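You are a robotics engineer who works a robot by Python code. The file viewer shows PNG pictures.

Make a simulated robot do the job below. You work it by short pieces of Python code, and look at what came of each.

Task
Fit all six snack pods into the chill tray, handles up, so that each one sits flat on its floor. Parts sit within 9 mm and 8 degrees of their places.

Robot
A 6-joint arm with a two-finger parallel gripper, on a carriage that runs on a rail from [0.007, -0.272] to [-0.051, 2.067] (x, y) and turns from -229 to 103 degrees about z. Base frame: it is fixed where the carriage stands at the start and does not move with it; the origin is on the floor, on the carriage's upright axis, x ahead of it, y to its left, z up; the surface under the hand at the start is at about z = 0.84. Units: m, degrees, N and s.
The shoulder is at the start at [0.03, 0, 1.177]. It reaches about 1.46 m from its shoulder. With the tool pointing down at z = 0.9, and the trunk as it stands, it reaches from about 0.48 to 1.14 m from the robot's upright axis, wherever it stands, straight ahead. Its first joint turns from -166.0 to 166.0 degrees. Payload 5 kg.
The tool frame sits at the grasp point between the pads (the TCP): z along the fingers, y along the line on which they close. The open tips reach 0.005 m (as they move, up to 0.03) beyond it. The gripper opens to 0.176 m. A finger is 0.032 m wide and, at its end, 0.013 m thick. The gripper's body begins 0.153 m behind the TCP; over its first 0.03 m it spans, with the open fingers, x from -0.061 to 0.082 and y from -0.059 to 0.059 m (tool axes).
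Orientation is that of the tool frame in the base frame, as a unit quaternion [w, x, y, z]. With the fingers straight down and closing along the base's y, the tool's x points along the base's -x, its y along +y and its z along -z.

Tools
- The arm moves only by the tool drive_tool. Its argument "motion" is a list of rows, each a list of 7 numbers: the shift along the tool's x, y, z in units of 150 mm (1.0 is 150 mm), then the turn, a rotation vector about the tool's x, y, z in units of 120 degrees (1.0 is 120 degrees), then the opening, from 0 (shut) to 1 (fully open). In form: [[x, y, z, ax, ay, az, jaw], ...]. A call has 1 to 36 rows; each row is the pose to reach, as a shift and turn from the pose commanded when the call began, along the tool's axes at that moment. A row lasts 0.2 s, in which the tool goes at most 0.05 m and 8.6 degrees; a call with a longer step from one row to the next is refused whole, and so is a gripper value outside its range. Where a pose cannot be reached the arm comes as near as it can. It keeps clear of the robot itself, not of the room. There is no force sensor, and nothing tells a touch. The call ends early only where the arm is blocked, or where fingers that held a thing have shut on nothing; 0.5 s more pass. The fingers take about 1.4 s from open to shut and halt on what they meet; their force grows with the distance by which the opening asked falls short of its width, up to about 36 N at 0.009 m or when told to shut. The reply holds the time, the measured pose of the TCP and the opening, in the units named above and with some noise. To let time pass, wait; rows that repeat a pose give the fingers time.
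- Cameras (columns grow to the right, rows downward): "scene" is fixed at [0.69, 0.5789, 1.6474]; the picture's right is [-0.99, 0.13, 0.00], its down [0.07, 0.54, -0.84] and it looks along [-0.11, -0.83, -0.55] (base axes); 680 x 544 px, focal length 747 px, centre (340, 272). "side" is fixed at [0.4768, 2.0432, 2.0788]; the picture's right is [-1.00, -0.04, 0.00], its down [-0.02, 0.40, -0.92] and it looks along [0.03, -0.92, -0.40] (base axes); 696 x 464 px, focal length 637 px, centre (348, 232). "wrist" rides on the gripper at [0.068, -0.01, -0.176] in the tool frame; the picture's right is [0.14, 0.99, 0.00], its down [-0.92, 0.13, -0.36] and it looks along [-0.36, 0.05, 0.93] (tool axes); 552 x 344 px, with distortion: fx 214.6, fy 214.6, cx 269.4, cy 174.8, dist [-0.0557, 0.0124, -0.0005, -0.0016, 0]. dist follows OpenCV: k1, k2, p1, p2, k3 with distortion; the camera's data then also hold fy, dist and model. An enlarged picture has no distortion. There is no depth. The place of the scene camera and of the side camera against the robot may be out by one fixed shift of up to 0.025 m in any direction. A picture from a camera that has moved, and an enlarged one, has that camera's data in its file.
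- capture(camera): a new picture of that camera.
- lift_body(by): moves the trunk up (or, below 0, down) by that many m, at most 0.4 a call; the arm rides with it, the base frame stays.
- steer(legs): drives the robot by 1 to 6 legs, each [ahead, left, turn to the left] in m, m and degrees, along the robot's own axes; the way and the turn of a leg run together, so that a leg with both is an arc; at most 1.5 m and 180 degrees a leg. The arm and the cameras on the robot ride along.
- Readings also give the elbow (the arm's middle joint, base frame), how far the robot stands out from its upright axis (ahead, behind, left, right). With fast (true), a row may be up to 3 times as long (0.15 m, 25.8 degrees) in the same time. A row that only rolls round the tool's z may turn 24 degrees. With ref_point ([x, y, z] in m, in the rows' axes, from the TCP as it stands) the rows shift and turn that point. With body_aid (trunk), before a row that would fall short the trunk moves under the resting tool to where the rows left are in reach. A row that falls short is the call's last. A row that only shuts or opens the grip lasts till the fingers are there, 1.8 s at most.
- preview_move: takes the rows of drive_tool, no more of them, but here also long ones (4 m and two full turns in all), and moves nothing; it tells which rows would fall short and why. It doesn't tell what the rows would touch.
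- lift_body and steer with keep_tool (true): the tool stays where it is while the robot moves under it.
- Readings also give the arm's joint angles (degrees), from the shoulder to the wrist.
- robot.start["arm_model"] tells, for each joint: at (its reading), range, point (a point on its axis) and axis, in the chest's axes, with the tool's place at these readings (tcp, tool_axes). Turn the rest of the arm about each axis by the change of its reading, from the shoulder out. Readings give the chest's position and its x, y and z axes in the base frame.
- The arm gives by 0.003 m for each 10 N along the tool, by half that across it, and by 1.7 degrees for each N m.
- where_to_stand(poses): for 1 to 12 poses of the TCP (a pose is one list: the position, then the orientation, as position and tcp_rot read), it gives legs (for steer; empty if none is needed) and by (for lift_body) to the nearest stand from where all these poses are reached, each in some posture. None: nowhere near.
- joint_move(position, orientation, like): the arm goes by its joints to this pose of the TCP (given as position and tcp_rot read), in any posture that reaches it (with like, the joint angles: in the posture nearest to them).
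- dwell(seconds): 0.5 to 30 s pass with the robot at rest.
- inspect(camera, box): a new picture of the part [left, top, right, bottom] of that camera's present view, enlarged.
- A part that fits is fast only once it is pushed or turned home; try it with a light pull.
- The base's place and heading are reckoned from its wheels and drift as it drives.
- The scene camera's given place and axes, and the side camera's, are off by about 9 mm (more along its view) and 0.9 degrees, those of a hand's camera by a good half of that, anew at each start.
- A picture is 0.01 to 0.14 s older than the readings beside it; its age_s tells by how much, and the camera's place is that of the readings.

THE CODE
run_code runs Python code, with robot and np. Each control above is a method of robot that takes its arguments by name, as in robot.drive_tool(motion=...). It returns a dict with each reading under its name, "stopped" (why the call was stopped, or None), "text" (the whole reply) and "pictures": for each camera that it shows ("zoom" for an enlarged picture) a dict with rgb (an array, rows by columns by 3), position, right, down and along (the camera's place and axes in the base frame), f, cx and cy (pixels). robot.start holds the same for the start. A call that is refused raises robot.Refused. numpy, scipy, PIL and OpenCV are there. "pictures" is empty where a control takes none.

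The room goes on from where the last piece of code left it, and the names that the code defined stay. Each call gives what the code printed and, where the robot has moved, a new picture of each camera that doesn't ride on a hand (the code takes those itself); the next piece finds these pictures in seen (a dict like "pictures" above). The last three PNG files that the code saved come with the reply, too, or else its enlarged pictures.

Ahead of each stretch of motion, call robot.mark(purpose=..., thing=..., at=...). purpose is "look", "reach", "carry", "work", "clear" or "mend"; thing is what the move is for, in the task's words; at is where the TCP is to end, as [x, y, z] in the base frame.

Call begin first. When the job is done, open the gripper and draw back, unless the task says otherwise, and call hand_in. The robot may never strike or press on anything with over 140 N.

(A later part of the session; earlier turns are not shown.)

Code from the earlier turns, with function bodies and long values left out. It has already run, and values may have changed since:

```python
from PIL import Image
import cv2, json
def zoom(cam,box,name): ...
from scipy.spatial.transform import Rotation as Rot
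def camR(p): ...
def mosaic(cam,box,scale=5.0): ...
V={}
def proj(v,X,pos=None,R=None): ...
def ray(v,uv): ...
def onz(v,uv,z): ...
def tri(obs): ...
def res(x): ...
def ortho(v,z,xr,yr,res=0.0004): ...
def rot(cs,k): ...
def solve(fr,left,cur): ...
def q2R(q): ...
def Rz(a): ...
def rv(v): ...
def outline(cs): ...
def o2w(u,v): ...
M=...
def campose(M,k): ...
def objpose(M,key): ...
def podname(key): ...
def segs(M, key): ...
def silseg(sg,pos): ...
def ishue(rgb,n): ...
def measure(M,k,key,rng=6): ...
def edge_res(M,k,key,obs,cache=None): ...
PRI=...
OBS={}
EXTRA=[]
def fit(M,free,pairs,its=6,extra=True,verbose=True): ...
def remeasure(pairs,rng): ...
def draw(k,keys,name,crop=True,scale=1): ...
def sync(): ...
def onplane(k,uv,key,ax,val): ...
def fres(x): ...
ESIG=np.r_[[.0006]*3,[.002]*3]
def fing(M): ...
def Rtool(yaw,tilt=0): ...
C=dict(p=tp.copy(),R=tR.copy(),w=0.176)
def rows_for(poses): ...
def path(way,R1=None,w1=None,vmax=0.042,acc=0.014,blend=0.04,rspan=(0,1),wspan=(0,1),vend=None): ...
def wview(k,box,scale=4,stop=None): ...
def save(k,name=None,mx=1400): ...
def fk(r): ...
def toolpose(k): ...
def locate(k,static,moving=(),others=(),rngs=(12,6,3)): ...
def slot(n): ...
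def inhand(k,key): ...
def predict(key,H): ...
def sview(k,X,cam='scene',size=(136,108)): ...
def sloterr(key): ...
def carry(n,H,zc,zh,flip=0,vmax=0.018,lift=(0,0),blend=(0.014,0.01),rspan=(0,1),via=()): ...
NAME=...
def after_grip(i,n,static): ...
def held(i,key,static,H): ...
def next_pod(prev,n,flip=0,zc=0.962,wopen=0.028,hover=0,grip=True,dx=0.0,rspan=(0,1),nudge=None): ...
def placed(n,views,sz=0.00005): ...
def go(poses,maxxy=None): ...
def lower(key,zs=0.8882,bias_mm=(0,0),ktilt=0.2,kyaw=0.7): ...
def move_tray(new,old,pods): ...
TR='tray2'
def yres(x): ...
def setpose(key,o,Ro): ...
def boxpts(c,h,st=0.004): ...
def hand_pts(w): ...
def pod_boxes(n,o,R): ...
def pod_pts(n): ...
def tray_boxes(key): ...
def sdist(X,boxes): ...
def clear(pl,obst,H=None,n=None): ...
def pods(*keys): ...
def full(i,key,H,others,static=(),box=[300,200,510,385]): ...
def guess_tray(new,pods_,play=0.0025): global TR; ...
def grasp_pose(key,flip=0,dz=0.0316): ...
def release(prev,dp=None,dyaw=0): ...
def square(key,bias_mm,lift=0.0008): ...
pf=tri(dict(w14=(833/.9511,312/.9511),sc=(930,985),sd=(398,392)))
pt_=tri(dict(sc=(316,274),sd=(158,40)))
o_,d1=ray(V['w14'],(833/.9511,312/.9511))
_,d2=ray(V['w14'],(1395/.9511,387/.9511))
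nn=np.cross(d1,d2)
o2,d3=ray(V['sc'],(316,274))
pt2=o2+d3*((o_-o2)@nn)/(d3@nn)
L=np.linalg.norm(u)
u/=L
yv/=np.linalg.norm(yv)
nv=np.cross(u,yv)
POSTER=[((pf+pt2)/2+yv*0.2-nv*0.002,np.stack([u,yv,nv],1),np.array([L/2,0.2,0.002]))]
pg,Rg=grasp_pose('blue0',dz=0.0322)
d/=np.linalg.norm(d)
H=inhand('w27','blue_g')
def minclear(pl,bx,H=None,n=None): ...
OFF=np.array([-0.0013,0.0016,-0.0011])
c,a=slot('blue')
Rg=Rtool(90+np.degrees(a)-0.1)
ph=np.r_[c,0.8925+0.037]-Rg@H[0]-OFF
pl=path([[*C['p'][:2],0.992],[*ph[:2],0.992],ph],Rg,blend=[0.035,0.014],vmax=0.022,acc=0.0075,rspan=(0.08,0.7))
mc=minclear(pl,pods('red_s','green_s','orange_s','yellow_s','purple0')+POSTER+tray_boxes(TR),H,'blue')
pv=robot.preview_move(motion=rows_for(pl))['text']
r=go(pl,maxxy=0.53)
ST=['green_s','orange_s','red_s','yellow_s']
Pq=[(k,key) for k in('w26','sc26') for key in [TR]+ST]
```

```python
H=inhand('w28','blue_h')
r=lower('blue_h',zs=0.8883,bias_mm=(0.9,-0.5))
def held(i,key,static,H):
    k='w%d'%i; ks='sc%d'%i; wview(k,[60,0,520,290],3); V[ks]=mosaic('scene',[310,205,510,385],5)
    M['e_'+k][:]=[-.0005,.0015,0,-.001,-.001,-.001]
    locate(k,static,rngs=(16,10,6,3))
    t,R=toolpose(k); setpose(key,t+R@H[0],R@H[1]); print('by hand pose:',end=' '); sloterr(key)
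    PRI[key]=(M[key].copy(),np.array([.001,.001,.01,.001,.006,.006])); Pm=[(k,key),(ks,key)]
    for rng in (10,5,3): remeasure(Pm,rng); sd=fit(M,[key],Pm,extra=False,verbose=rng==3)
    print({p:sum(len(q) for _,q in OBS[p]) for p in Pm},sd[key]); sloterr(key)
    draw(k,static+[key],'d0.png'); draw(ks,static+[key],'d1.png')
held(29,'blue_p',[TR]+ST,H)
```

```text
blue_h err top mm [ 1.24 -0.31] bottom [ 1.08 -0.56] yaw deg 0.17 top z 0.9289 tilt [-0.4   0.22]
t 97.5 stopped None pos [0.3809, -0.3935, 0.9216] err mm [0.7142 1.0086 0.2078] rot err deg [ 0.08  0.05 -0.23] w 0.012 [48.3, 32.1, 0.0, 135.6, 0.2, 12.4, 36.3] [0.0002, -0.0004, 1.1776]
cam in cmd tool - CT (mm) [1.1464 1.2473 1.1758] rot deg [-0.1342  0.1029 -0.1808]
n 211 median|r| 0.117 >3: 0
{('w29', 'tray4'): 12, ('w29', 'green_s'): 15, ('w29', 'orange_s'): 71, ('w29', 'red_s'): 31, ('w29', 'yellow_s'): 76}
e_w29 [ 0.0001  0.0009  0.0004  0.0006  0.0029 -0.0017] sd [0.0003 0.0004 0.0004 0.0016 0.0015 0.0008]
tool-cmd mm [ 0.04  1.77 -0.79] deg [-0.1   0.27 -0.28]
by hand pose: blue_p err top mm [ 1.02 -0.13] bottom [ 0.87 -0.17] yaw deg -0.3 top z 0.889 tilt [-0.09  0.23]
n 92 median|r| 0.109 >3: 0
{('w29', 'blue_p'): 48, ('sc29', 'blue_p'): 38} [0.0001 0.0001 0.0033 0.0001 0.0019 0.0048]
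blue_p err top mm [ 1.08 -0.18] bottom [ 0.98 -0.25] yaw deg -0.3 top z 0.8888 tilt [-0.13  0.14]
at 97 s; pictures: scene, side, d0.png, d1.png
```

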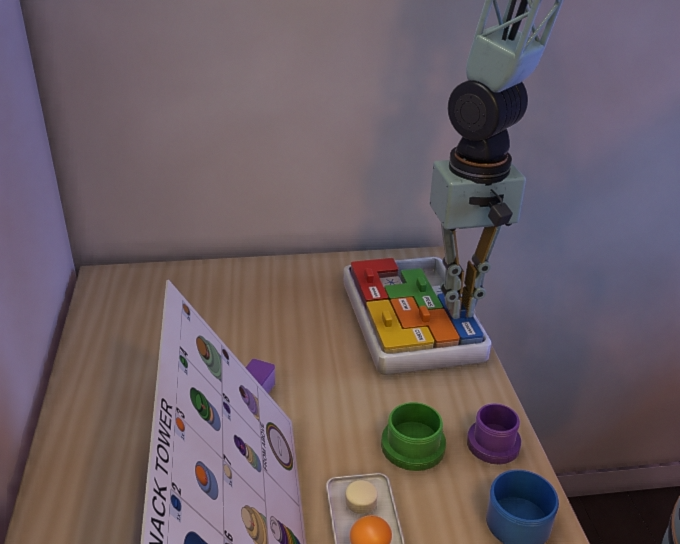

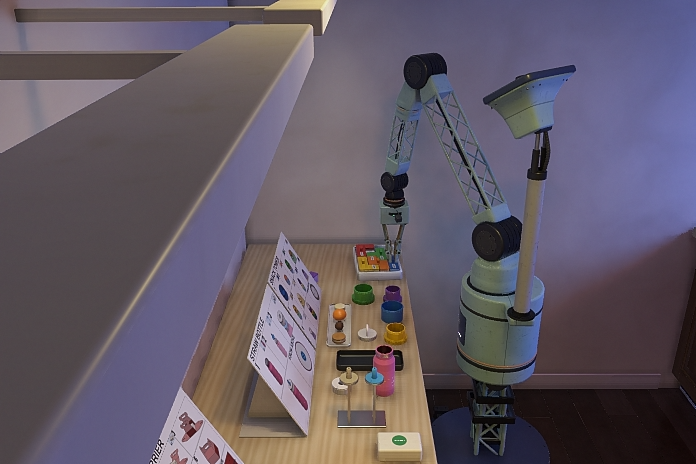

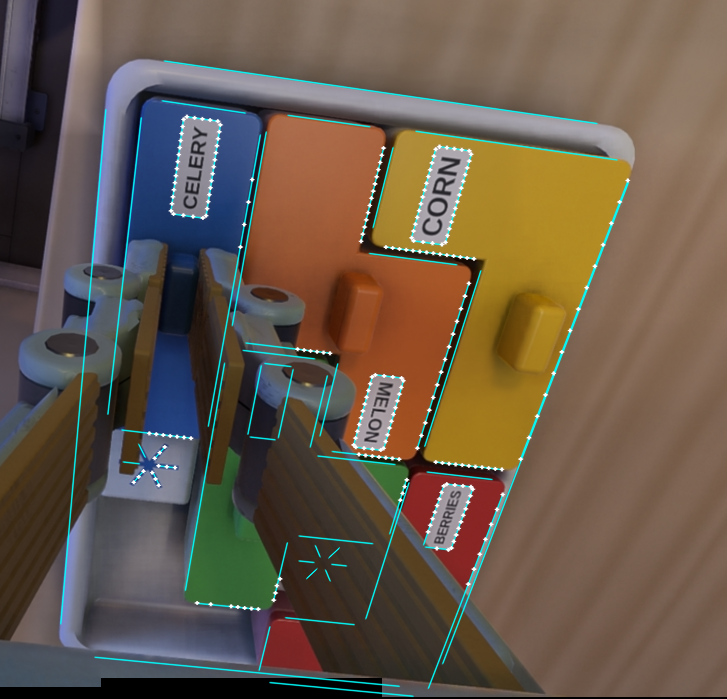

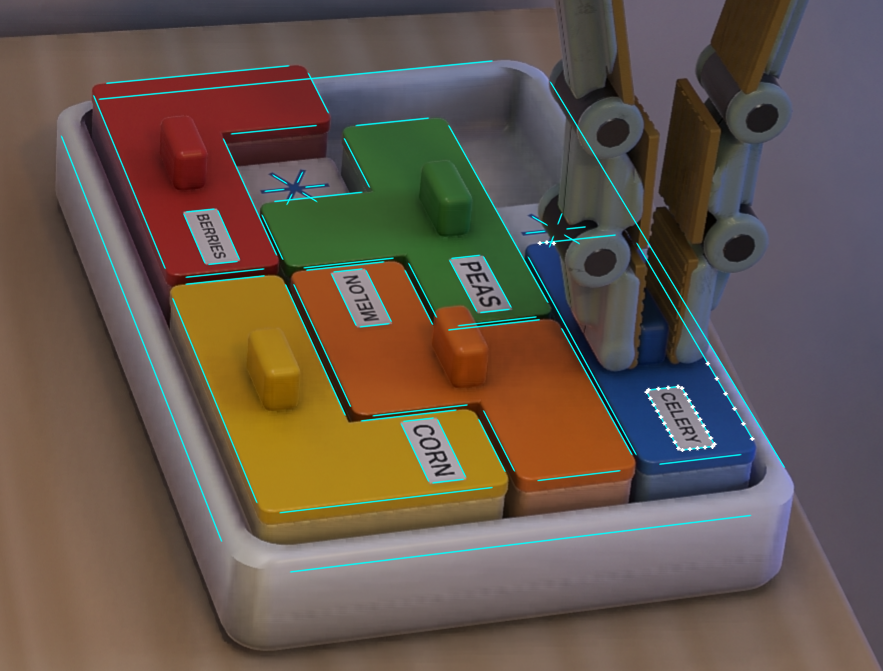

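```python
sync()
o,Ro=objpose(M,'purple0'); ims=[]
for k in('w0','w14'):
    im=V[k]['rgb'].copy()
    for z_ in(0,.016):
        q=proj(V[k],[o+Ro@[a_*.006,b_*.013,z_] for a_,b_ in[(-1,-1),(1,-1),(1,1),(-1,1)]]); cv2.polylines(im,[(q*16).astype(np.int32)],True,(0,255,255),1,cv2.LINE_AA,4)
    u0,v0=proj(V[k],o)[0].astype(int); ims.append(cv2.resize(im[v0-110:v0+110,u0-110:u0+110],None,fx=2,fy=2))
Image.fromarray(np.hstack(ims)).save('d0.png')
OFF=np.array([-0.0022,0.0011,-0.0012])
for tilt in(0,-6,6,-10,10):
  for dx in(0,-.003,.003):
    Rg=Rtool(270+np.degrees(M['purple0'][2]),tilt); tip=o+[0,0,0.0012+0.016*abs(np.sin(np.radians(tilt)))]+Rtool(270+np.degrees(M['purple0'][2]))@[dx,0,0]; pg=tip-Rg@[0,0,.0306]-OFF
    print(tilt,dx,[round(1000*minclear([(pg+[0,0,h_],Rg,w_)],POSTER)[0],1) for w_,h_ in[(.022,0),(.022,.02),(.012,0),(.012,.05)]])
```

```text
0 0 [np.float64(2.7), np.float64(2.7), np.float64(7.0), np.float64(7.1)]
0 -0.003 [np.float64(4.2), np.float64(4.2), np.float64(8.5), np.float64(8.5)]
0 0.003 [np.float64(1.2), np.float64(1.2), np.float64(5.5), np.float64(6.5)]
-6 0 [np.float64(-1.1), np.float64(-0.1), np.float64(3.4), np.float64(6.4)]
-6 -0.003 [np.float64(0.2), np.float64(1.1), np.float64(4.7), np.float64(7.0)]
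-6 0.003 [np.float64(-1.1), np.float64(-1.3), np.float64(2.2), np.float64(6.6)]
6 0 [np.float64(7.4), np.float64(6.2), np.float64(11.4), np.float64(8.9)]
6 -0.003 [np.float64(8.7), np.float64(7.9), np.float64(12.1), np.float64(10.4)]
6 0.003 [np.float64(5.6), np.float64(4.3), np.float64(9.6), np.float64(7.7)]
-10 0 [np.float64(-1.2), np.float64(-1.5), np.float64(1.5), np.float64(6.5)]
-10 -0.003 [np.float64(-1.4), np.float64(-0.3), np.float64(2.7), np.float64(6.4)]
-10 0.003 [np.float64(-1.0), np.float64(-1.3), np.float64(0.3), np.float64(6.6)]
10 0 [np.float64(10.2), np.float64(8.9), np.float64(12.2), np.float64(10.1)]
10 -0.003 [np.float64(10.9), np.float64(10.9), np.float64(12.6), np.float64(11.6)]
10 0.003 [np.float64(9.2), np.float64(6.9), np.float64(12.4), np.float64(8.7)]
at 97 s; pictures: d0.png
```

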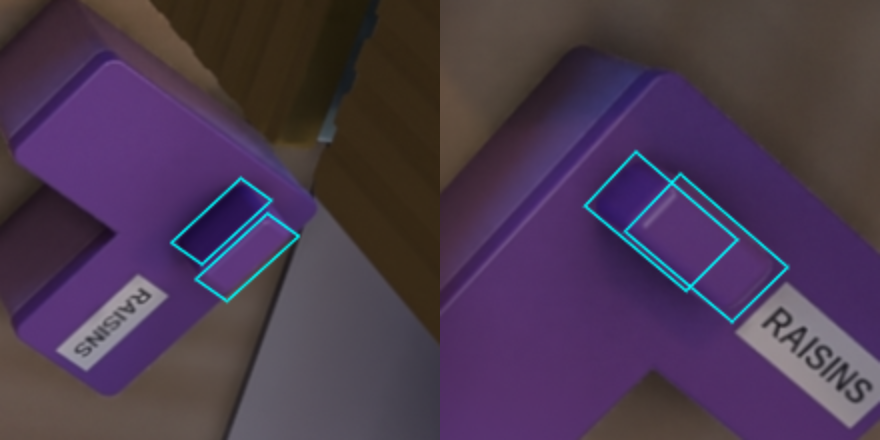

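```python
r=release('blue')
M['blue_s']=M['blue_p'][:4].copy(); ST=ST+['blue_s']
yaw=270+np.degrees(M['purple0'][2]); tilt=5
Rg=Rtool(yaw,tilt); tip=o+[0,0,0.0007+0.016*np.sin(np.radians(tilt))]+Rtool(yaw)@[-0.002,0,0]; pg=tip-Rg@[0,-0.0003,.0306]-OFF
pre=pg-Rg@[0,0,0.021]+[0,-0.002,0]
d=pg-C['p']; d[2]=0; d/=np.linalg.norm(d)
pl=path([np.r_[C['p'][:2],0.962]+d*0.02,np.r_[pre[:2]+[-0.012,-0.06],0.955],pre],Rg,0.024,blend=[0.012,0.035],vmax=0.032,acc=0.008,rspan=(0.05,.8)); print(len(pl),pg)
mp=minclear(pl,POSTER); mo=minclear(pl,pods(*ST,'purple0')); print((mp*1000).round(),(mo*1000).round())
pv=robot.preview_move(motion=rows_for(pl))['text']; print(pv)
assert mp.min()>0.006 and mo.min()>0.005 and 'every row' in pv
robot.mark(purpose='reach',thing=NAME['purple'],at=[float(x) for x in pg])
r=go(pl,maxxy=0.40)
wview('w30',[40,0,500,290],3); M['purple_g']=M['purple0'].copy(); V['sc30']=mosaic('scene',[180,200,510,400],5)
M['e_w30'][:]=[-.0005,.0015,0,-.001,-.001,-.001]
locate('w30',['purple0'],rngs=(16,10,6,3)); Hh=inhand('w30','purple0'); print('pod in tool',Hh[0]*1000,np.degrees(Rot.from_matrix(Rtool(270)@Hh[1]).as_rotvec()))
placed('blue',['sc30'])
draw('w30',['purple0'],'d0.png',crop=False); save('sc30')
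```

```text
t 99.0 stopped None pos [0.3798, -0.3918, 0.9438] err mm [-0.3858  2.7086 -1.5922] rot err deg [-0.08  0.04 -0.31] w 0.0242 [48.3, 29.6, 0.0, 135.2, 0.0, 15.1, 36.7] [0.0005, -0.0006, 1.1775]
21 [ 0.742  -0.2648  0.9088]
[313. 307. 294. 274. 254. 235. 216. 197. 179. 162. 145. 129. 114.  99.  86.  74.  58.  39.  22.  12.   9.] [12. 18. 25. 24. 24. 23. 23. 22. 24. 37. 53. 71. 61. 52. 48. 47. 36. 20. 12.  8.  7.]
every row is in reach
t 103.4 stopped None pos [0.7451, -0.267, 0.9282] err mm [ 1.4534  0.7034 -1.4773] rot err deg [-0.43  0.08  0.04] w 0.0242 [20.6, 43.6, 0.0, 100.7, 0.6, 40.5, 7.6] [0.0004, -0.0004, 1.1775]
cam in cmd tool - CT (mm) [0.9492 1.7734 1.1212] rot deg [-0.4277  0.0883 -0.1805]
n 62 median|r| 0.108 >3: 0
{('w30', 'purple0'): 56}
e_w30 [-0.0011  0.0004 -0.0008  0.0001 -0.0046  0.0008] sd [0.0016 0.0018 0.0007 0.0072 0.006  0.0028]
tool-cmd mm [-0.59  1.02 -1.55] deg [-0.42 -0.17 -0.14]
pod in tool [ 4.5732  0.9985 53.6882] [4.6449 0.2823 0.1491]
{('sc30', 'blue_s'): 54} [0.0001 0.0001 0.0017 0.    ]
blue_s err top mm [ 1.04 -0.12] bottom [ 1.04 -0.12] yaw deg -0.36 top z 0.8887 tilt []
sc30 scale 0.8484848484848485
at 103 s; pictures: scene, side, d0.png, sc30.png
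```

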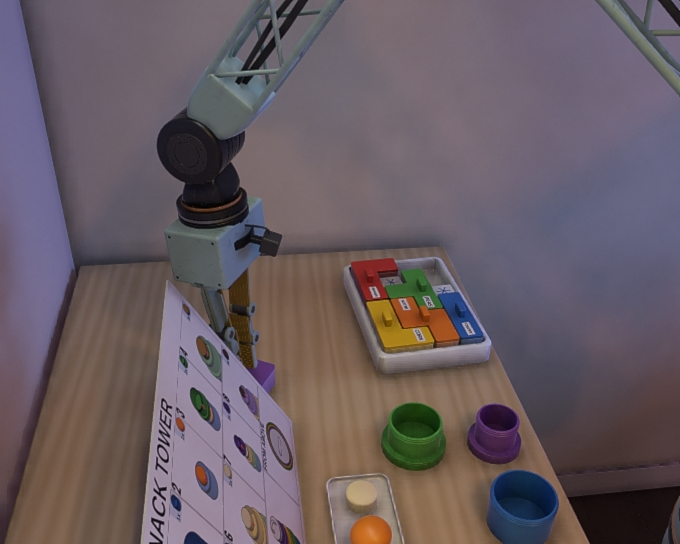

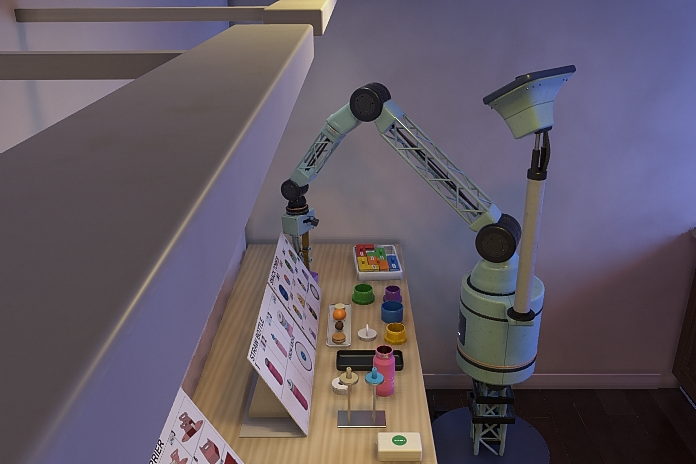

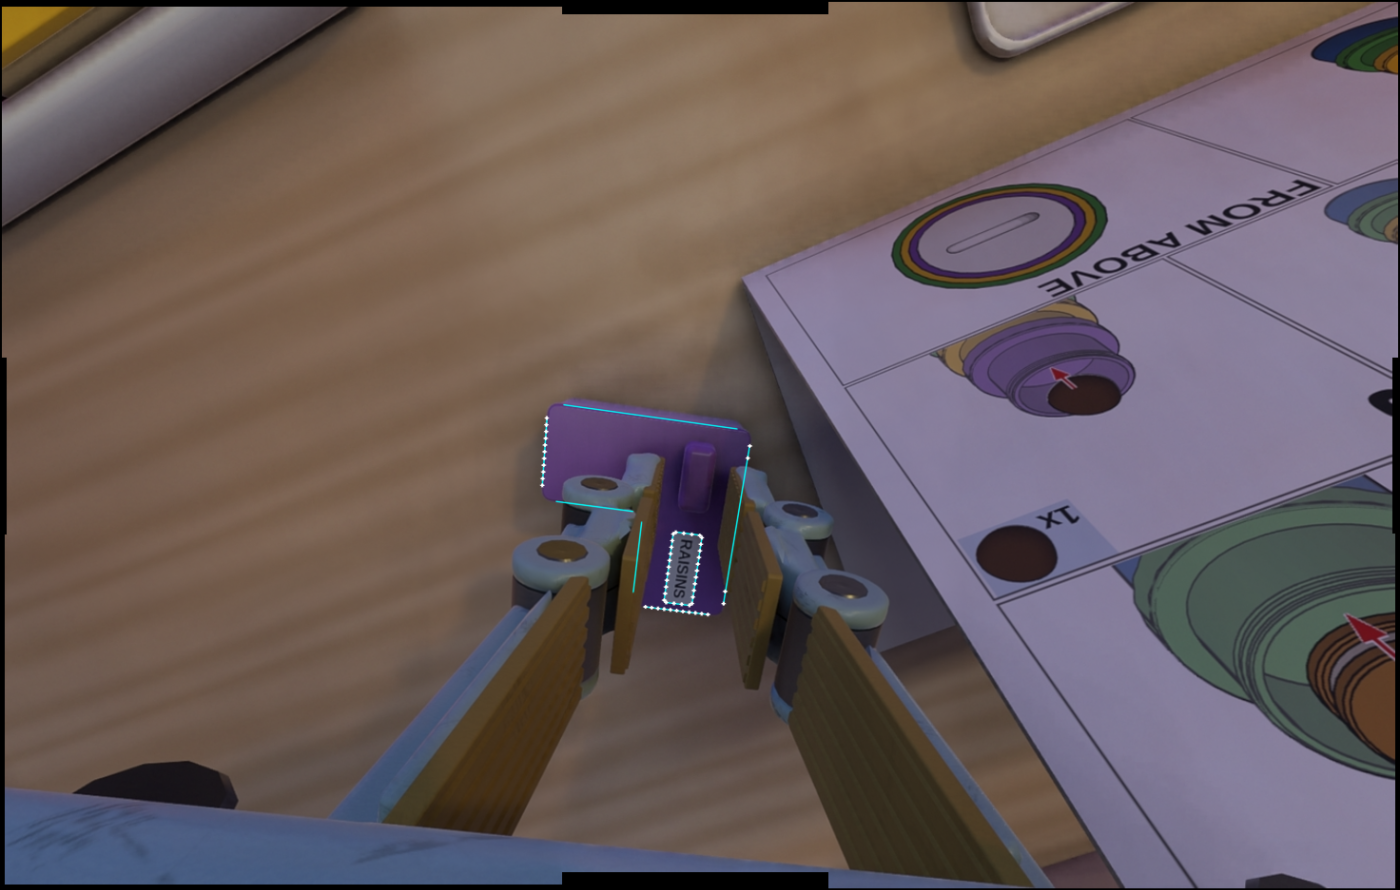

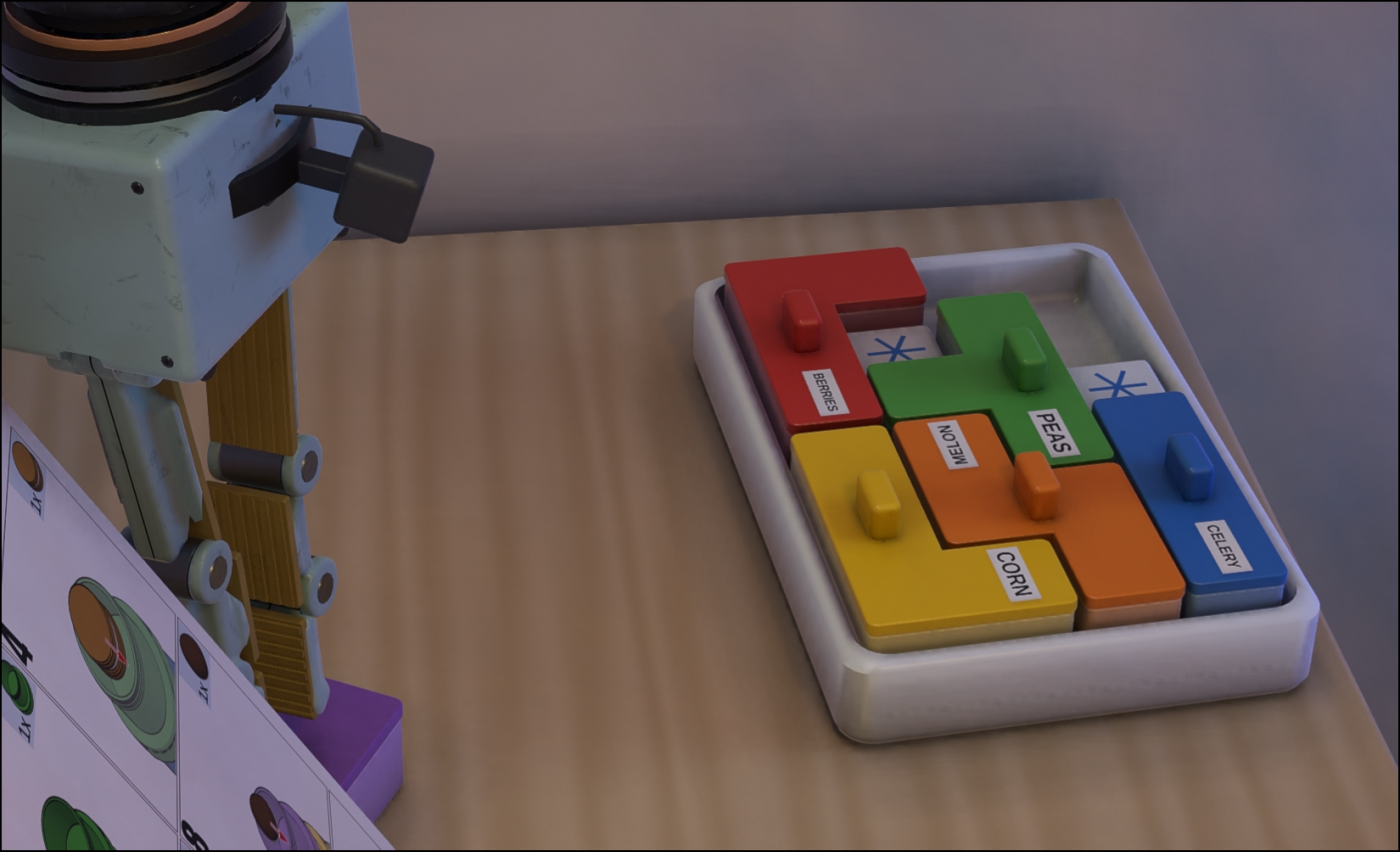

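```python
pg=C['p']+C['R']@np.array([0.0020,0.0010,0.0209])
pl=path([pg],acc=0.005); r=go(pl+[(pg,C['R'],0.0)],maxxy=0.006)
wview('w31',[40,0,500,290],3); M['purple_g']=M['purple0'].copy(); V['sc31']=mosaic('scene',[180,300,316,408],5)
M['e_w31'][:]=[-.0005,.0015,0,-.001,-.001,-.001]
locate('w31',[],['purple_g'],['sc31'],rngs=(16,10,6,3)); H=inhand('w31','purple_g'); print(np.degrees(Rot.from_matrix(Rtool(270)@H[1]).as_rotvec()))
draw('w31',['purple_g'],'d0.png')
OFF=np.array([-0.001,0.0016,-0.0011])
c,a=slot('purple'); Rg=Rz(a)@H[1].T; ph=np.r_[c,0.8935+0.037]-Rg@H[0]-OFF
pl=path([C['p']+[0.001,-0.003,0.018],np.r_[C['p'][:2]+[-0.035,-0.085],0.992],[*ph[:2],0.992],ph],Rg,blend=[0.009,0.04,0.014],vmax=0.02,acc=0.007,rspan=(0.1,0.88)); print(len(pl),ph,np.degrees(Rot.from_matrix(Rg@C['R'].T).as_rotvec()))
mp=minclear(pl,POSTER,H,'purple'); mo=minclear(pl,pods(*ST)+tray_boxes(TR),H,'purple'); print((mp*1000).round(),(mo*1000).round())
print(robot.preview_move(motion=rows_for(pl+[(ph-[0,0,.042],Rg,0)]))['text'])
```

```text
t 105.5 stopped None pos [0.742, -0.264, 0.9086] err mm [ 1.2211  0.9973 -0.4312] rot err deg [-0.07  0.11 -0.09] w 0.0122 [20.6, 44.7, 0.0, 101.6, 0.9, 38.6, 7.4] [0.0003, -0.0004, 1.1775]
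cam in cmd tool - CT (mm) [ 0.3045  2.4075 -0.1861] rot deg [-0.1797  0.0457 -0.165 ]
n 62 median|r| 0.07 >3: 0
{('w31', 'purple_g'): 41, ('sc31', 'purple_g'): 12}
e_w31 [-0.0005 -0.0006 -0.0011 -0.0011 -0.0002 -0.0008] sd [0.0027 0.0021 0.0009 0.008  0.008  0.0079]
tool-cmd mm [ 0.22  0.68 -0.8 ] deg [-0.24  0.03 -0.21]
purple_g [ 0.7371 -0.2628 -2.0696] sd [0.003  0.0016 0.0082]
  in tool mm [ 1.24 -0.4  33.49] deg [   0.34   -7.7  -179.55]
[4.9116 0.2182 0.2888]
29 [ 0.3949 -0.5575  0.9649] [ -0.1761  -0.2459 123.8467]
[ 12.  13.  22.  36.  53.  72.  90. 106. 122. 132. 138. 146. 157. 169. 184. 200. 218. 237. 254. 269. 286. 305. 324. 345. 365. 384. 389. 387. 387.] [160. 160. 156. 148. 144. 143. 140. 135. 128. 115.  97.  81.  66.  52.  39.  32.  32.  19.  16.  16.  16.  16.  16.  16.  16.  19.  18.   8.   5.]
every row is in reach
at 106 s; pictures: scene, side, d0.png
```

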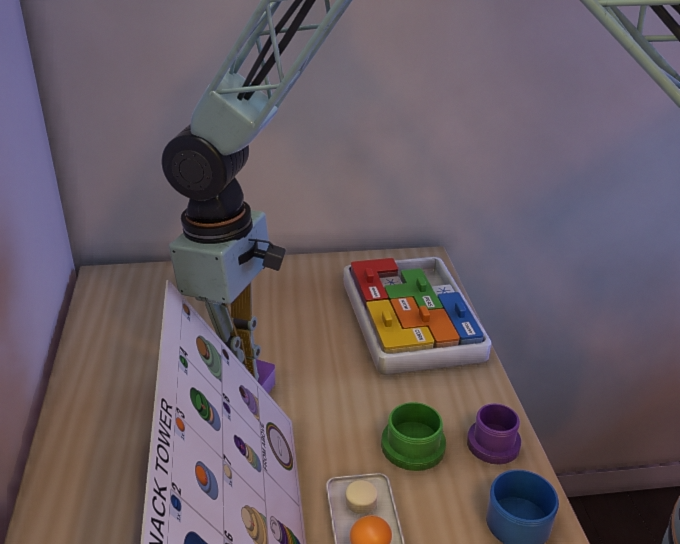

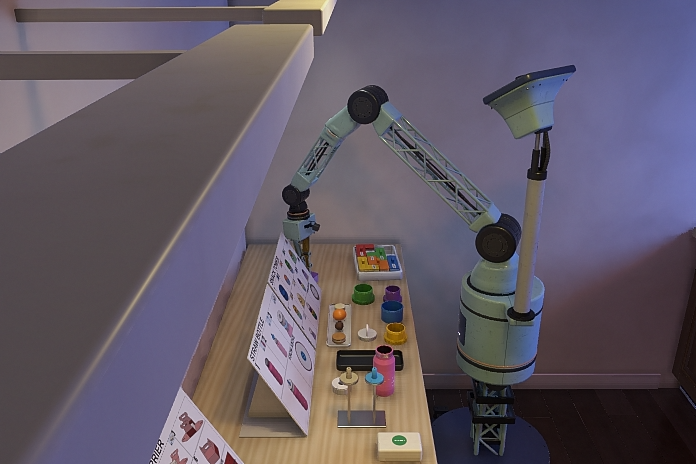

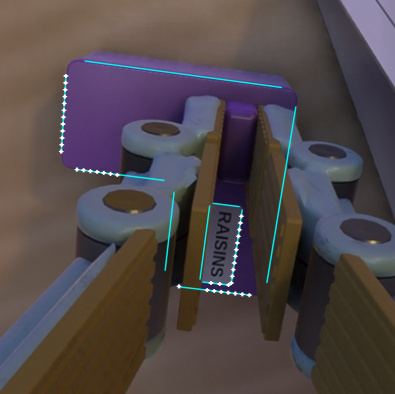

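```python
robot.mark(purpose='carry',thing=NAME['purple'],at=[float(ph[0]),float(ph[1]),0.923])
r=go(path([C['p']+[0.001,-0.003,0.016]],acc=0.004),maxxy=0.005)
wview('w32',[215,120,352,250],4); t_,R_=toolpose('w32'); setpose('purple_h',t_+R_@H[0],R_@H[1]); PRI['purple_h']=(M['purple_h'].copy(),np.array([.002,.002,.02,.003,.02,.02]))
for rng in(16,8,3): remeasure([('w32','purple_h')],rng); sd=fit(M,['purple_h'],[('w32','purple_h')],extra=False)
H2=inhand('w32','purple_h'); dr=np.degrees(Rot.from_matrix(H2[1]@H[1].T).as_rotvec()); print((H2[0]-H[0])*1000,dr,sd)
if not r['stopped'] and np.linalg.norm(H2[0]-H[0])<0.0012 and np.abs(dr).max()<1.5 and len(OBS[('w32','purple_h')])>=3:
    pl=path([np.r_[C['p'][:2]+[-0.036,-0.082],0.992],[*ph[:2],0.992],ph],Rg,blend=[0.04,0.014],vmax=0.02,acc=0.007,rspan=(0.06,0.88))
    mp=minclear(pl,POSTER,H,'purple'); mo=minclear(pl,pods(*ST)+tray_boxes(TR),H,'purple'); print(len(pl),mp.min(),(mo*1000).round())
    assert mp.min()>0.008 and mo.min()>0.003 and mo[:-3].min()>0.012
    r=go(pl,maxxy=0.47)
    if not r['stopped']: held(33,'purple_h',[TR]+ST,H)
```

```text
t 106.8 stopped None pos [0.7427, -0.2681, 0.9247] err mm [ 0.9211 -0.1027 -0.3312] rot err deg [-0.07  0.11 -0.09] w 0.0122 [20.9, 43.9, 0.0, 101.0, 0.9, 40.2, 7.1] [0.0003, -0.0005, 1.1775]
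cam in cmd tool - CT (mm) [-0.6286  0.6442  2.041 ] rot deg [-0.1887  0.1492  0.0068]
n 47 median|r| 0.061 >3: 1
n 46 median|r| 0.042 >3: 0
n 46 median|r| 0.04 >3: 0
[-0.2071  0.1891  0.193 ] [-0.1133  0.0724  0.1705] {'purple_h': array([0.0006, 0.0002, 0.0046, 0.002 , 0.0143, 0.0134])}
29 0.01556214298100516 [159. 156. 149. 146. 144. 142. 139. 132. 122. 105.  89.  73.  60.  46.  35.  32.  28.  17.  16.  16.  16.  16.  16.  16.  16.  19.  18.   8.   5.]
t 113.0 stopped None pos [0.3945, -0.5563, 0.9631] err mm [-0.4294  1.1593 -1.7544] rot err deg [-0.05  0.03 -0.32] w 0.0122 [55.5, 33.0, 0.0, 120.7, -6.4, 22.1, -144.5] [0.0004, -0.0006, 1.1775]
cam in cmd tool - CT (mm) [-0.007   1.256   1.2674] rot deg [-0.0462  0.0918 -0.5119]
n 112 median|r| 0.12 >3: 0
{('w33', 'tray4'): 28, ('w33', 'green_s'): 17, ('w33', 'orange_s'): 3, ('w33', 'red_s'): 49, ('w33', 'yellow_s'): 9, ('w33', 'blue_s'): 0}
e_w33 [-0.0004  0.0008 -0.0019  0.0028 -0.006   0.0018] sd [0.0009 0.001  0.0007 0.0035 0.0029 0.0017]
tool-cmd mm [-0.43  1.04 -3.17] deg [ 0.11 -0.25 -0.41]
by hand pose: purple_h err top mm [ 0.64 -0.57] bottom [ 0.81 -0.51] yaw deg -0.41 top z 0.9284 tilt [ 0.11 -0.25]
n 71 median|r| 0.322 >3: 0
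{('w33', 'purple_h'): 24, ('sc33', 'purple_h'): 41} [0.0002 0.0001 0.0044 0.0001 0.0032 0.0036]
purple_h err top mm [ 0.54 -1.05] bottom [ 0.56 -0.99] yaw deg -0.46 top z 0.9298 tilt [ 0.09 -0.03]
at 113 s; pictures: scene, side, d0.png, d1.png
```

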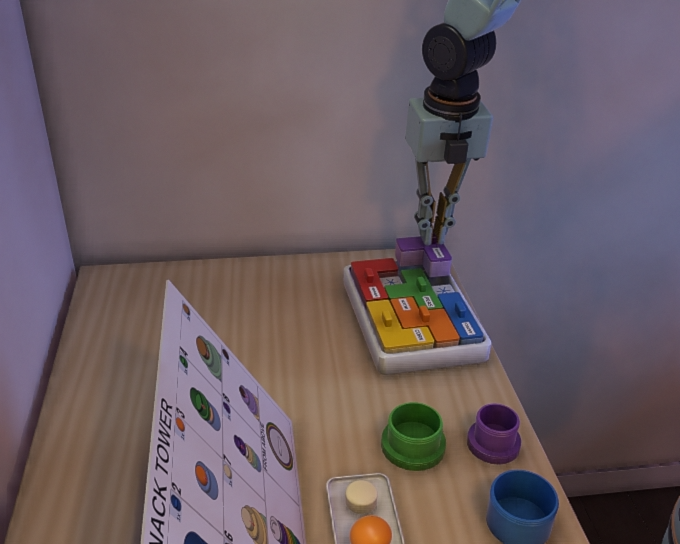

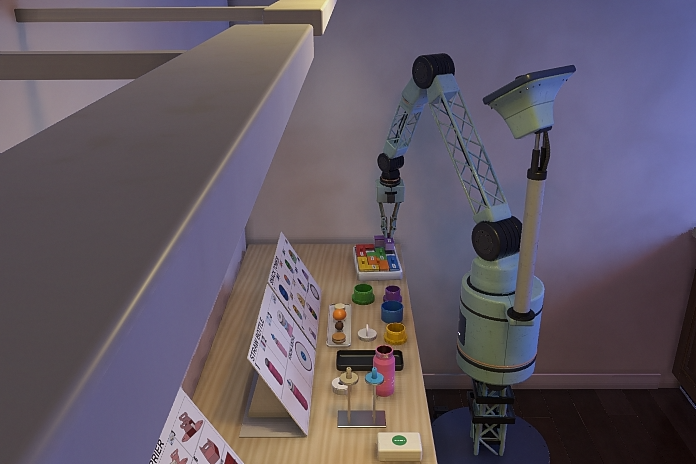

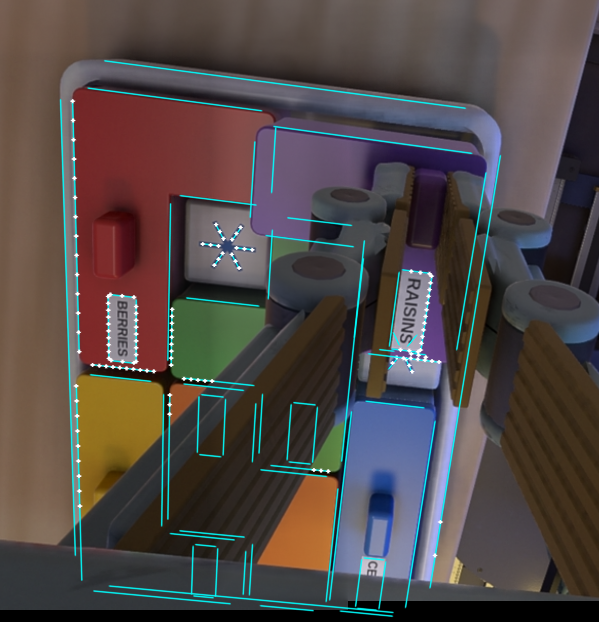

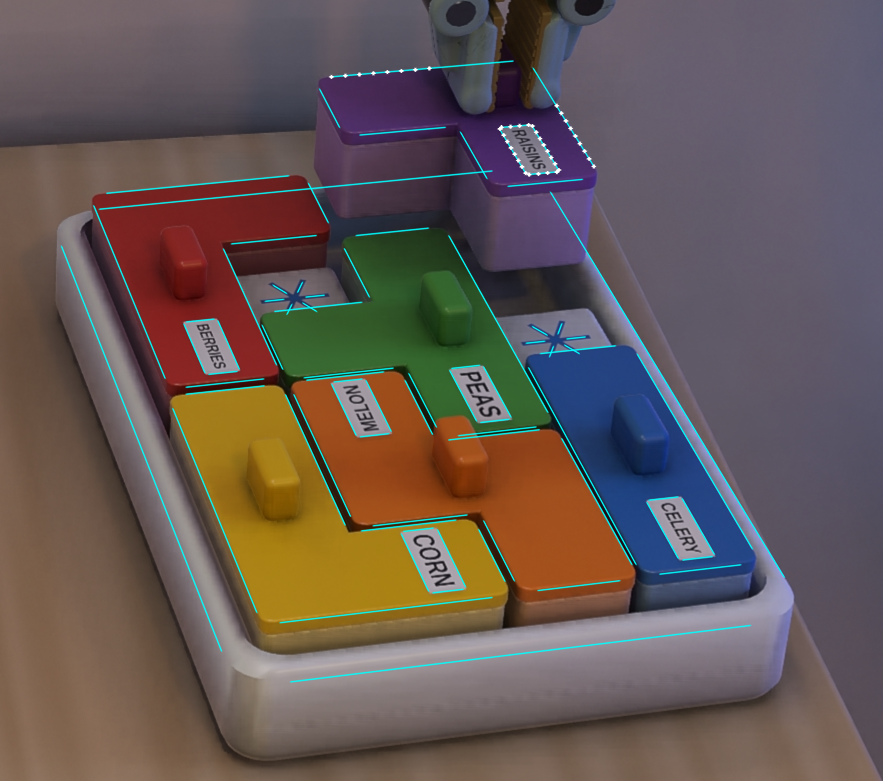

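```python
V['sd33']=mosaic('side',[325,205,441,282],6)
def joint(k,key,H,static,views):
    sv=list(EXTRA); e='e_'+k
    def rig(M_):
        h=inhand(k,key); return np.r_[(h[0]-H[0])/[.0003,.0002,.0005],Rot.from_matrix(h[1]@H[1].T).as_rotvec()/.005]
    EXTRA[:]=[(rig,[e,key])]; pe=PRI[e]; PRI[e]=(np.array([-.0005,.0012,0,0,-.001,0]),ESIG*2); PRI[key]=(M[key].copy(),np.array([.01,.01,.1,.01,.1,.1]))
    Pq=[(k,s_) for s_ in static]+[(v_,key) for v_ in [k]+views]
    for rng in(5,3): remeasure(Pq,rng); sd=fit(M,[e,key],Pq,its=15)
    EXTRA[:]=sv; PRI[e]=pe; print(sd[key],M[e],rig(M),(toolpose(k)[0]-C['p'])*1000); sloterr(key)
joint('w33','purple_h',H,[TR]+ST,['sc33','sd33'])
```

```text
n 224 median|r| 0.148 >3: 18
n 215 median|r| 0.127 >3: 1
[0.0001 0.0002 0.0029 0.0002 0.0027 0.0033] [ 0.0001  0.0014 -0.0007 -0.0003 -0.0029  0.0009] [ 0.4753 -0.083  -0.6654 -0.1008 -0.3815  0.0779] [-0.4562  1.0616 -2.033 ]
purple_h err top mm [ 0.51 -0.75] bottom [ 0.54 -0.72] yaw deg -0.49 top z 0.9299 tilt [ 0.05 -0.04]
at 113 s; pictures: 568_zoom.png
```

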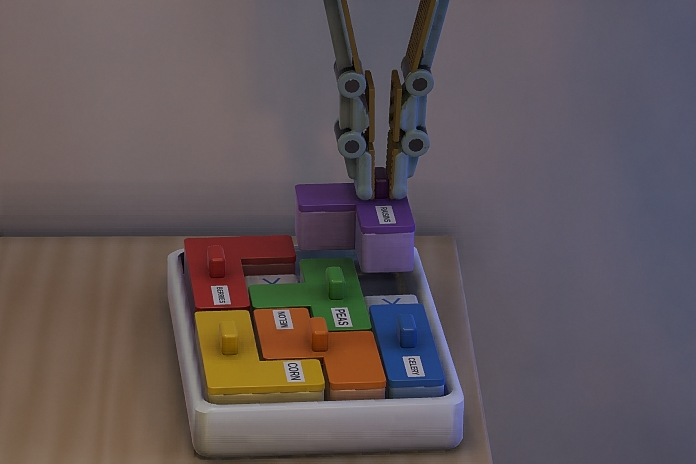

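```python
r=lower('purple_h',zs=0.8882,bias_mm=(0.5,0.4))
held(34,'purple_p',[TR]+ST,H)
V['sd34']=mosaic('side',[325,205,441,282],6)
joint('w34','purple_p',H,[TR]+ST,['sc34','sd34'])
```

```text
purple_h err top mm [ 0.51 -0.75] bottom [ 0.54 -0.72] yaw deg -0.49 top z 0.9299 tilt [ 0.05 -0.04]
t 115.1 stopped None pos [0.3948, -0.5559, 0.9229] err mm [-0.0033  0.4271 -0.2379] rot err deg [-0.05  0.21 -0.19] w 0.0122 [55.5, 36.4, 0.0, 121.7, -7.9, 17.7, -143.4] [0.0002, -0.0003, 1.1776]
cam in cmd tool - CT (mm) [-0.9528  1.1704  1.0758] rot deg [-0.0077  0.1075 -0.3007]
n 136 median|r| 0.169 >3: 0
{('w34', 'tray4'): 35, ('w34', 'green_s'): 30, ('w34', 'orange_s'): 3, ('w34', 'red_s'): 55, ('w34', 'yellow_s'): 7, ('w34', 'blue_s'): 0}
e_w34 [ 0.0003  0.001  -0.0001 -0.0021 -0.0001 -0.0012] sd [0.0006 0.0006 0.0004 0.0025 0.0022 0.0013]
tool-cmd mm [-0.89  1.45 -1.33] deg [-0.13  0.1  -0.37]
by hand pose: purple_p err top mm [0.01 0.91] bottom [-0.07  0.83] yaw deg -0.03 top z 0.8886 tilt [-0.13  0.11]
n 72 median|r| 0.119 >3: 0
{('w34', 'purple_p'): 25, ('sc34', 'purple_p'): 41} [0.0002 0.0001 0.0042 0.0001 0.0033 0.0037]
purple_p err top mm [-0.02  0.81] bottom [-0.1   0.78] yaw deg -0.06 top z 0.8889 tilt [-0.06  0.11]
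n 241 median|r| 0.135 >3: 7
n 234 median|r| 0.133 >3: 0
[0.0001 0.0001 0.0029 0.0001 0.0028 0.0033] [ 0.0002  0.001   0.     -0.0022 -0.0002 -0.0014] [ 0.2266 -0.0057 -0.4024  0.1735 -0.2686  0.0578] [-0.9517  1.409  -1.2254]
purple_p err top mm [-0.06  0.82] bottom [-0.1   0.78] yaw deg -0.05 top z 0.8889 tilt [-0.06  0.06]
at 115 s; pictures: scene, side, d0.png, d1.png
```

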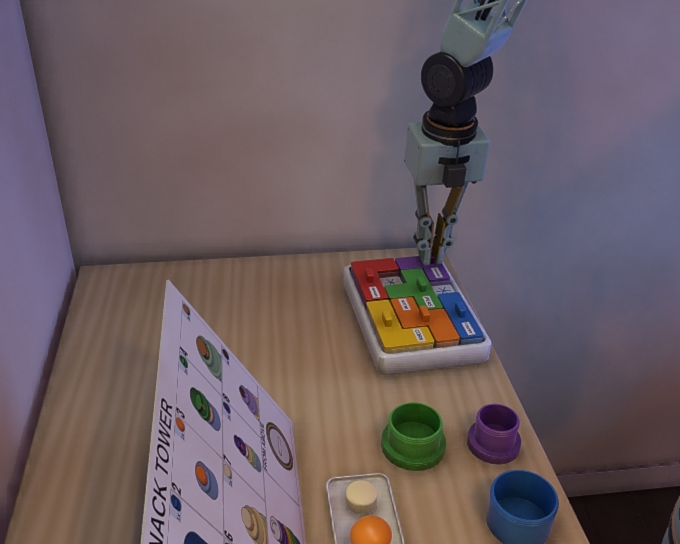

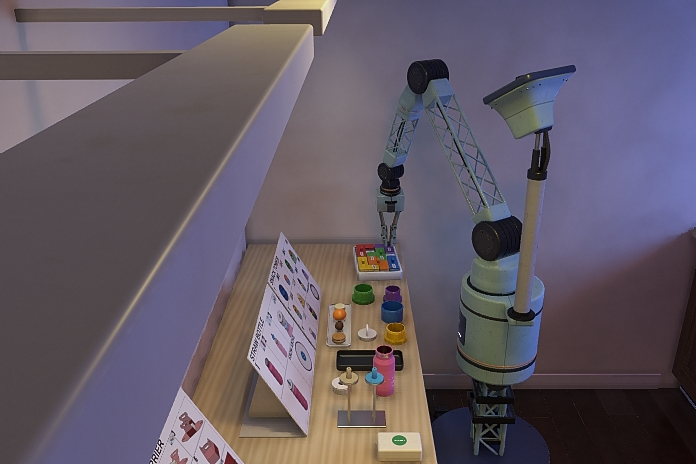

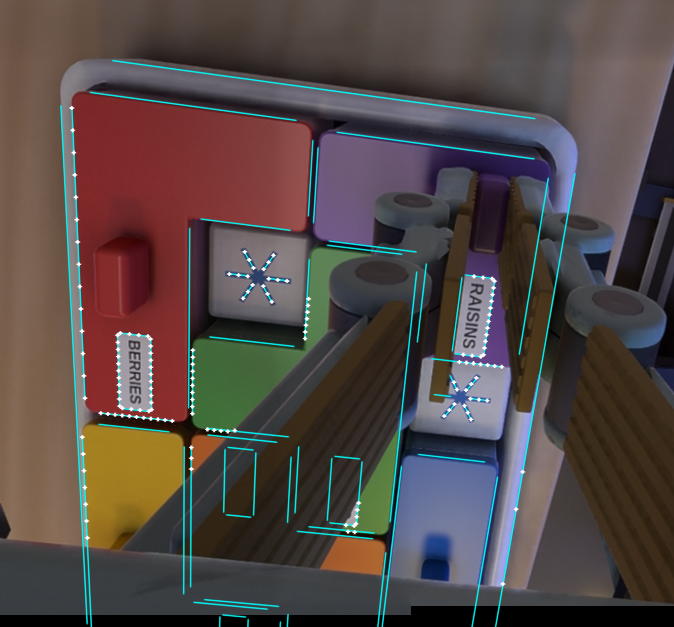

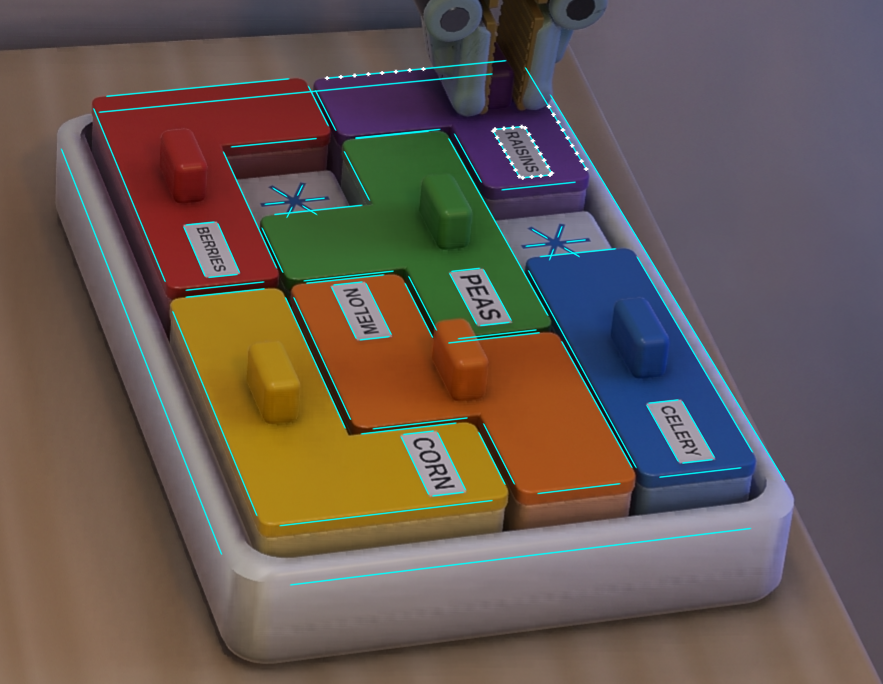

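```python
pe=np.array([0.43,-0.54,1.12]); robot.mark(purpose='clear',thing=NAME['purple'],at=[float(x) for x in pe])
C['w']=0.024
pl=[(C['p'],C['R'],0.024)]+path([C['p']+[0,0,.07],pe],None,0.176,blend=0.03,vmax=0.03,acc=0.008,wspan=(0.3,1))
M['purple_s']=M['purple_p'][:4].copy(); ST=ST+['purple_s']
mo=minclear(pl,pods(*ST)+tray_boxes(TR)); print((mo*1000).round()); assert mo[1:].min()>0.002
r=go(pl,maxxy=0.05)
wview('w35',[130,120,400,290],5); V['sc35']=mosaic('scene',[320,235,510,385],5); V['sd35']=mosaic('side',[325,220,441,297],6)
M['e_w35'][:]=[-.0005,.0015,0,-.001,-.001,-.001]
locate('w35',[TR]+ST,rngs=(16,10,6,3))
FK=[]
for k_ in ST: M[k_[:-1]+'f']=np.r_[M[k_],0,0]; FK.append(k_[:-1]+'f')
import io,contextlib
with contextlib.redirect_stdout(io.StringIO()): locate('w35',[],[TR]+FK,['sc35','sd35'],rngs=(4,3))
for k_ in FK: sloterr(k_)
print('tray vs start (mm, mm, deg)',(M[TR]-M['tray0'])*[1000,1000,57.3])
save('w35');save('sc35')
a0=robot.start['pictures']['scene']['rgb'].astype(float); a1=robot.capture(camera='scene')['pictures']['scene']['rgb'].astype(float)
Image.fromarray(np.clip(np.abs(a1-a0)*3,0,255).astype(np.uint8)).save('diff.png')
```

```text
[  1.   5.   6.  20.  42.  65.  88. 109. 131. 151. 168. 179. 182.]
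t 118.4 stopped None pos [0.4305, -0.5416, 1.1185] err mm [ 0.5 -1.6 -1.5] rot err deg [-0.03 -0.28 -0.24] w 0.176 [52.3, 22.5, 0.0, 113.8, -3.6, 39.4, -144.9] [0.0003, -0.0005, 1.1775]
cam in cmd tool - CT (mm) [0.5538 1.1025 0.3647] rot deg [ 0.213  -0.2058 -0.3058]
n 338 median|r| 0.327 >3: 0
{('w35', 'tray4'): 47, ('w35', 'green_s'): 89, ('w35', 'orange_s'): 49, ('w35', 'red_s'): 0, ('w35', 'yellow_s'): 54, ('w35', 'blue_s'): 12, ('w35', 'purple_s'): 81}
e_w35 [-0.0001 -0.003  -0.0032  0.0052 -0.0004  0.0005] sd [0.0009 0.0006 0.0004 0.0014 0.0021 0.0004]
tool-cmd mm [-0.19 -1.93 -3.06] deg [ 0.51 -0.23 -0.28]
green_f err top mm [0.47 0.65] bottom [0.31 0.58] yaw deg -0.06 top z 0.8889 tilt [-0.14  0.23]
orange_f err top mm [0.82 1.07] bottom [0.72 0.96] yaw deg 0.09 top z 0.8889 tilt [-0.19  0.13]
red_f err top mm [-0.59 -1.79] bottom [-0.67 -1.74] yaw deg -0.29 top z 0.8886 tilt [0.05 0.13]
yellow_f err top mm [1.44 1.47] bottom [1.35 1.37] yaw deg -0.08 top z 0.8887 tilt [-0.17  0.13]
blue_f err top mm [ 0.89 -0.61] bottom [ 0.89 -0.62] yaw deg -0.43 top z 0.8882 tilt [-0.01 -0.01]
purple_f err top mm [-0.28  0.94] bottom [-0.3   1.02] yaw deg -0.34 top z 0.8888 tilt [0.12 0.05]
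tray vs start (mm, mm, deg) [-0.2207 -2.3279  0.366 ]
w35 scale 1
sc35 scale 1
at 118 s; pictures: scene, side, w35.png, sc35.png, diff.png
```

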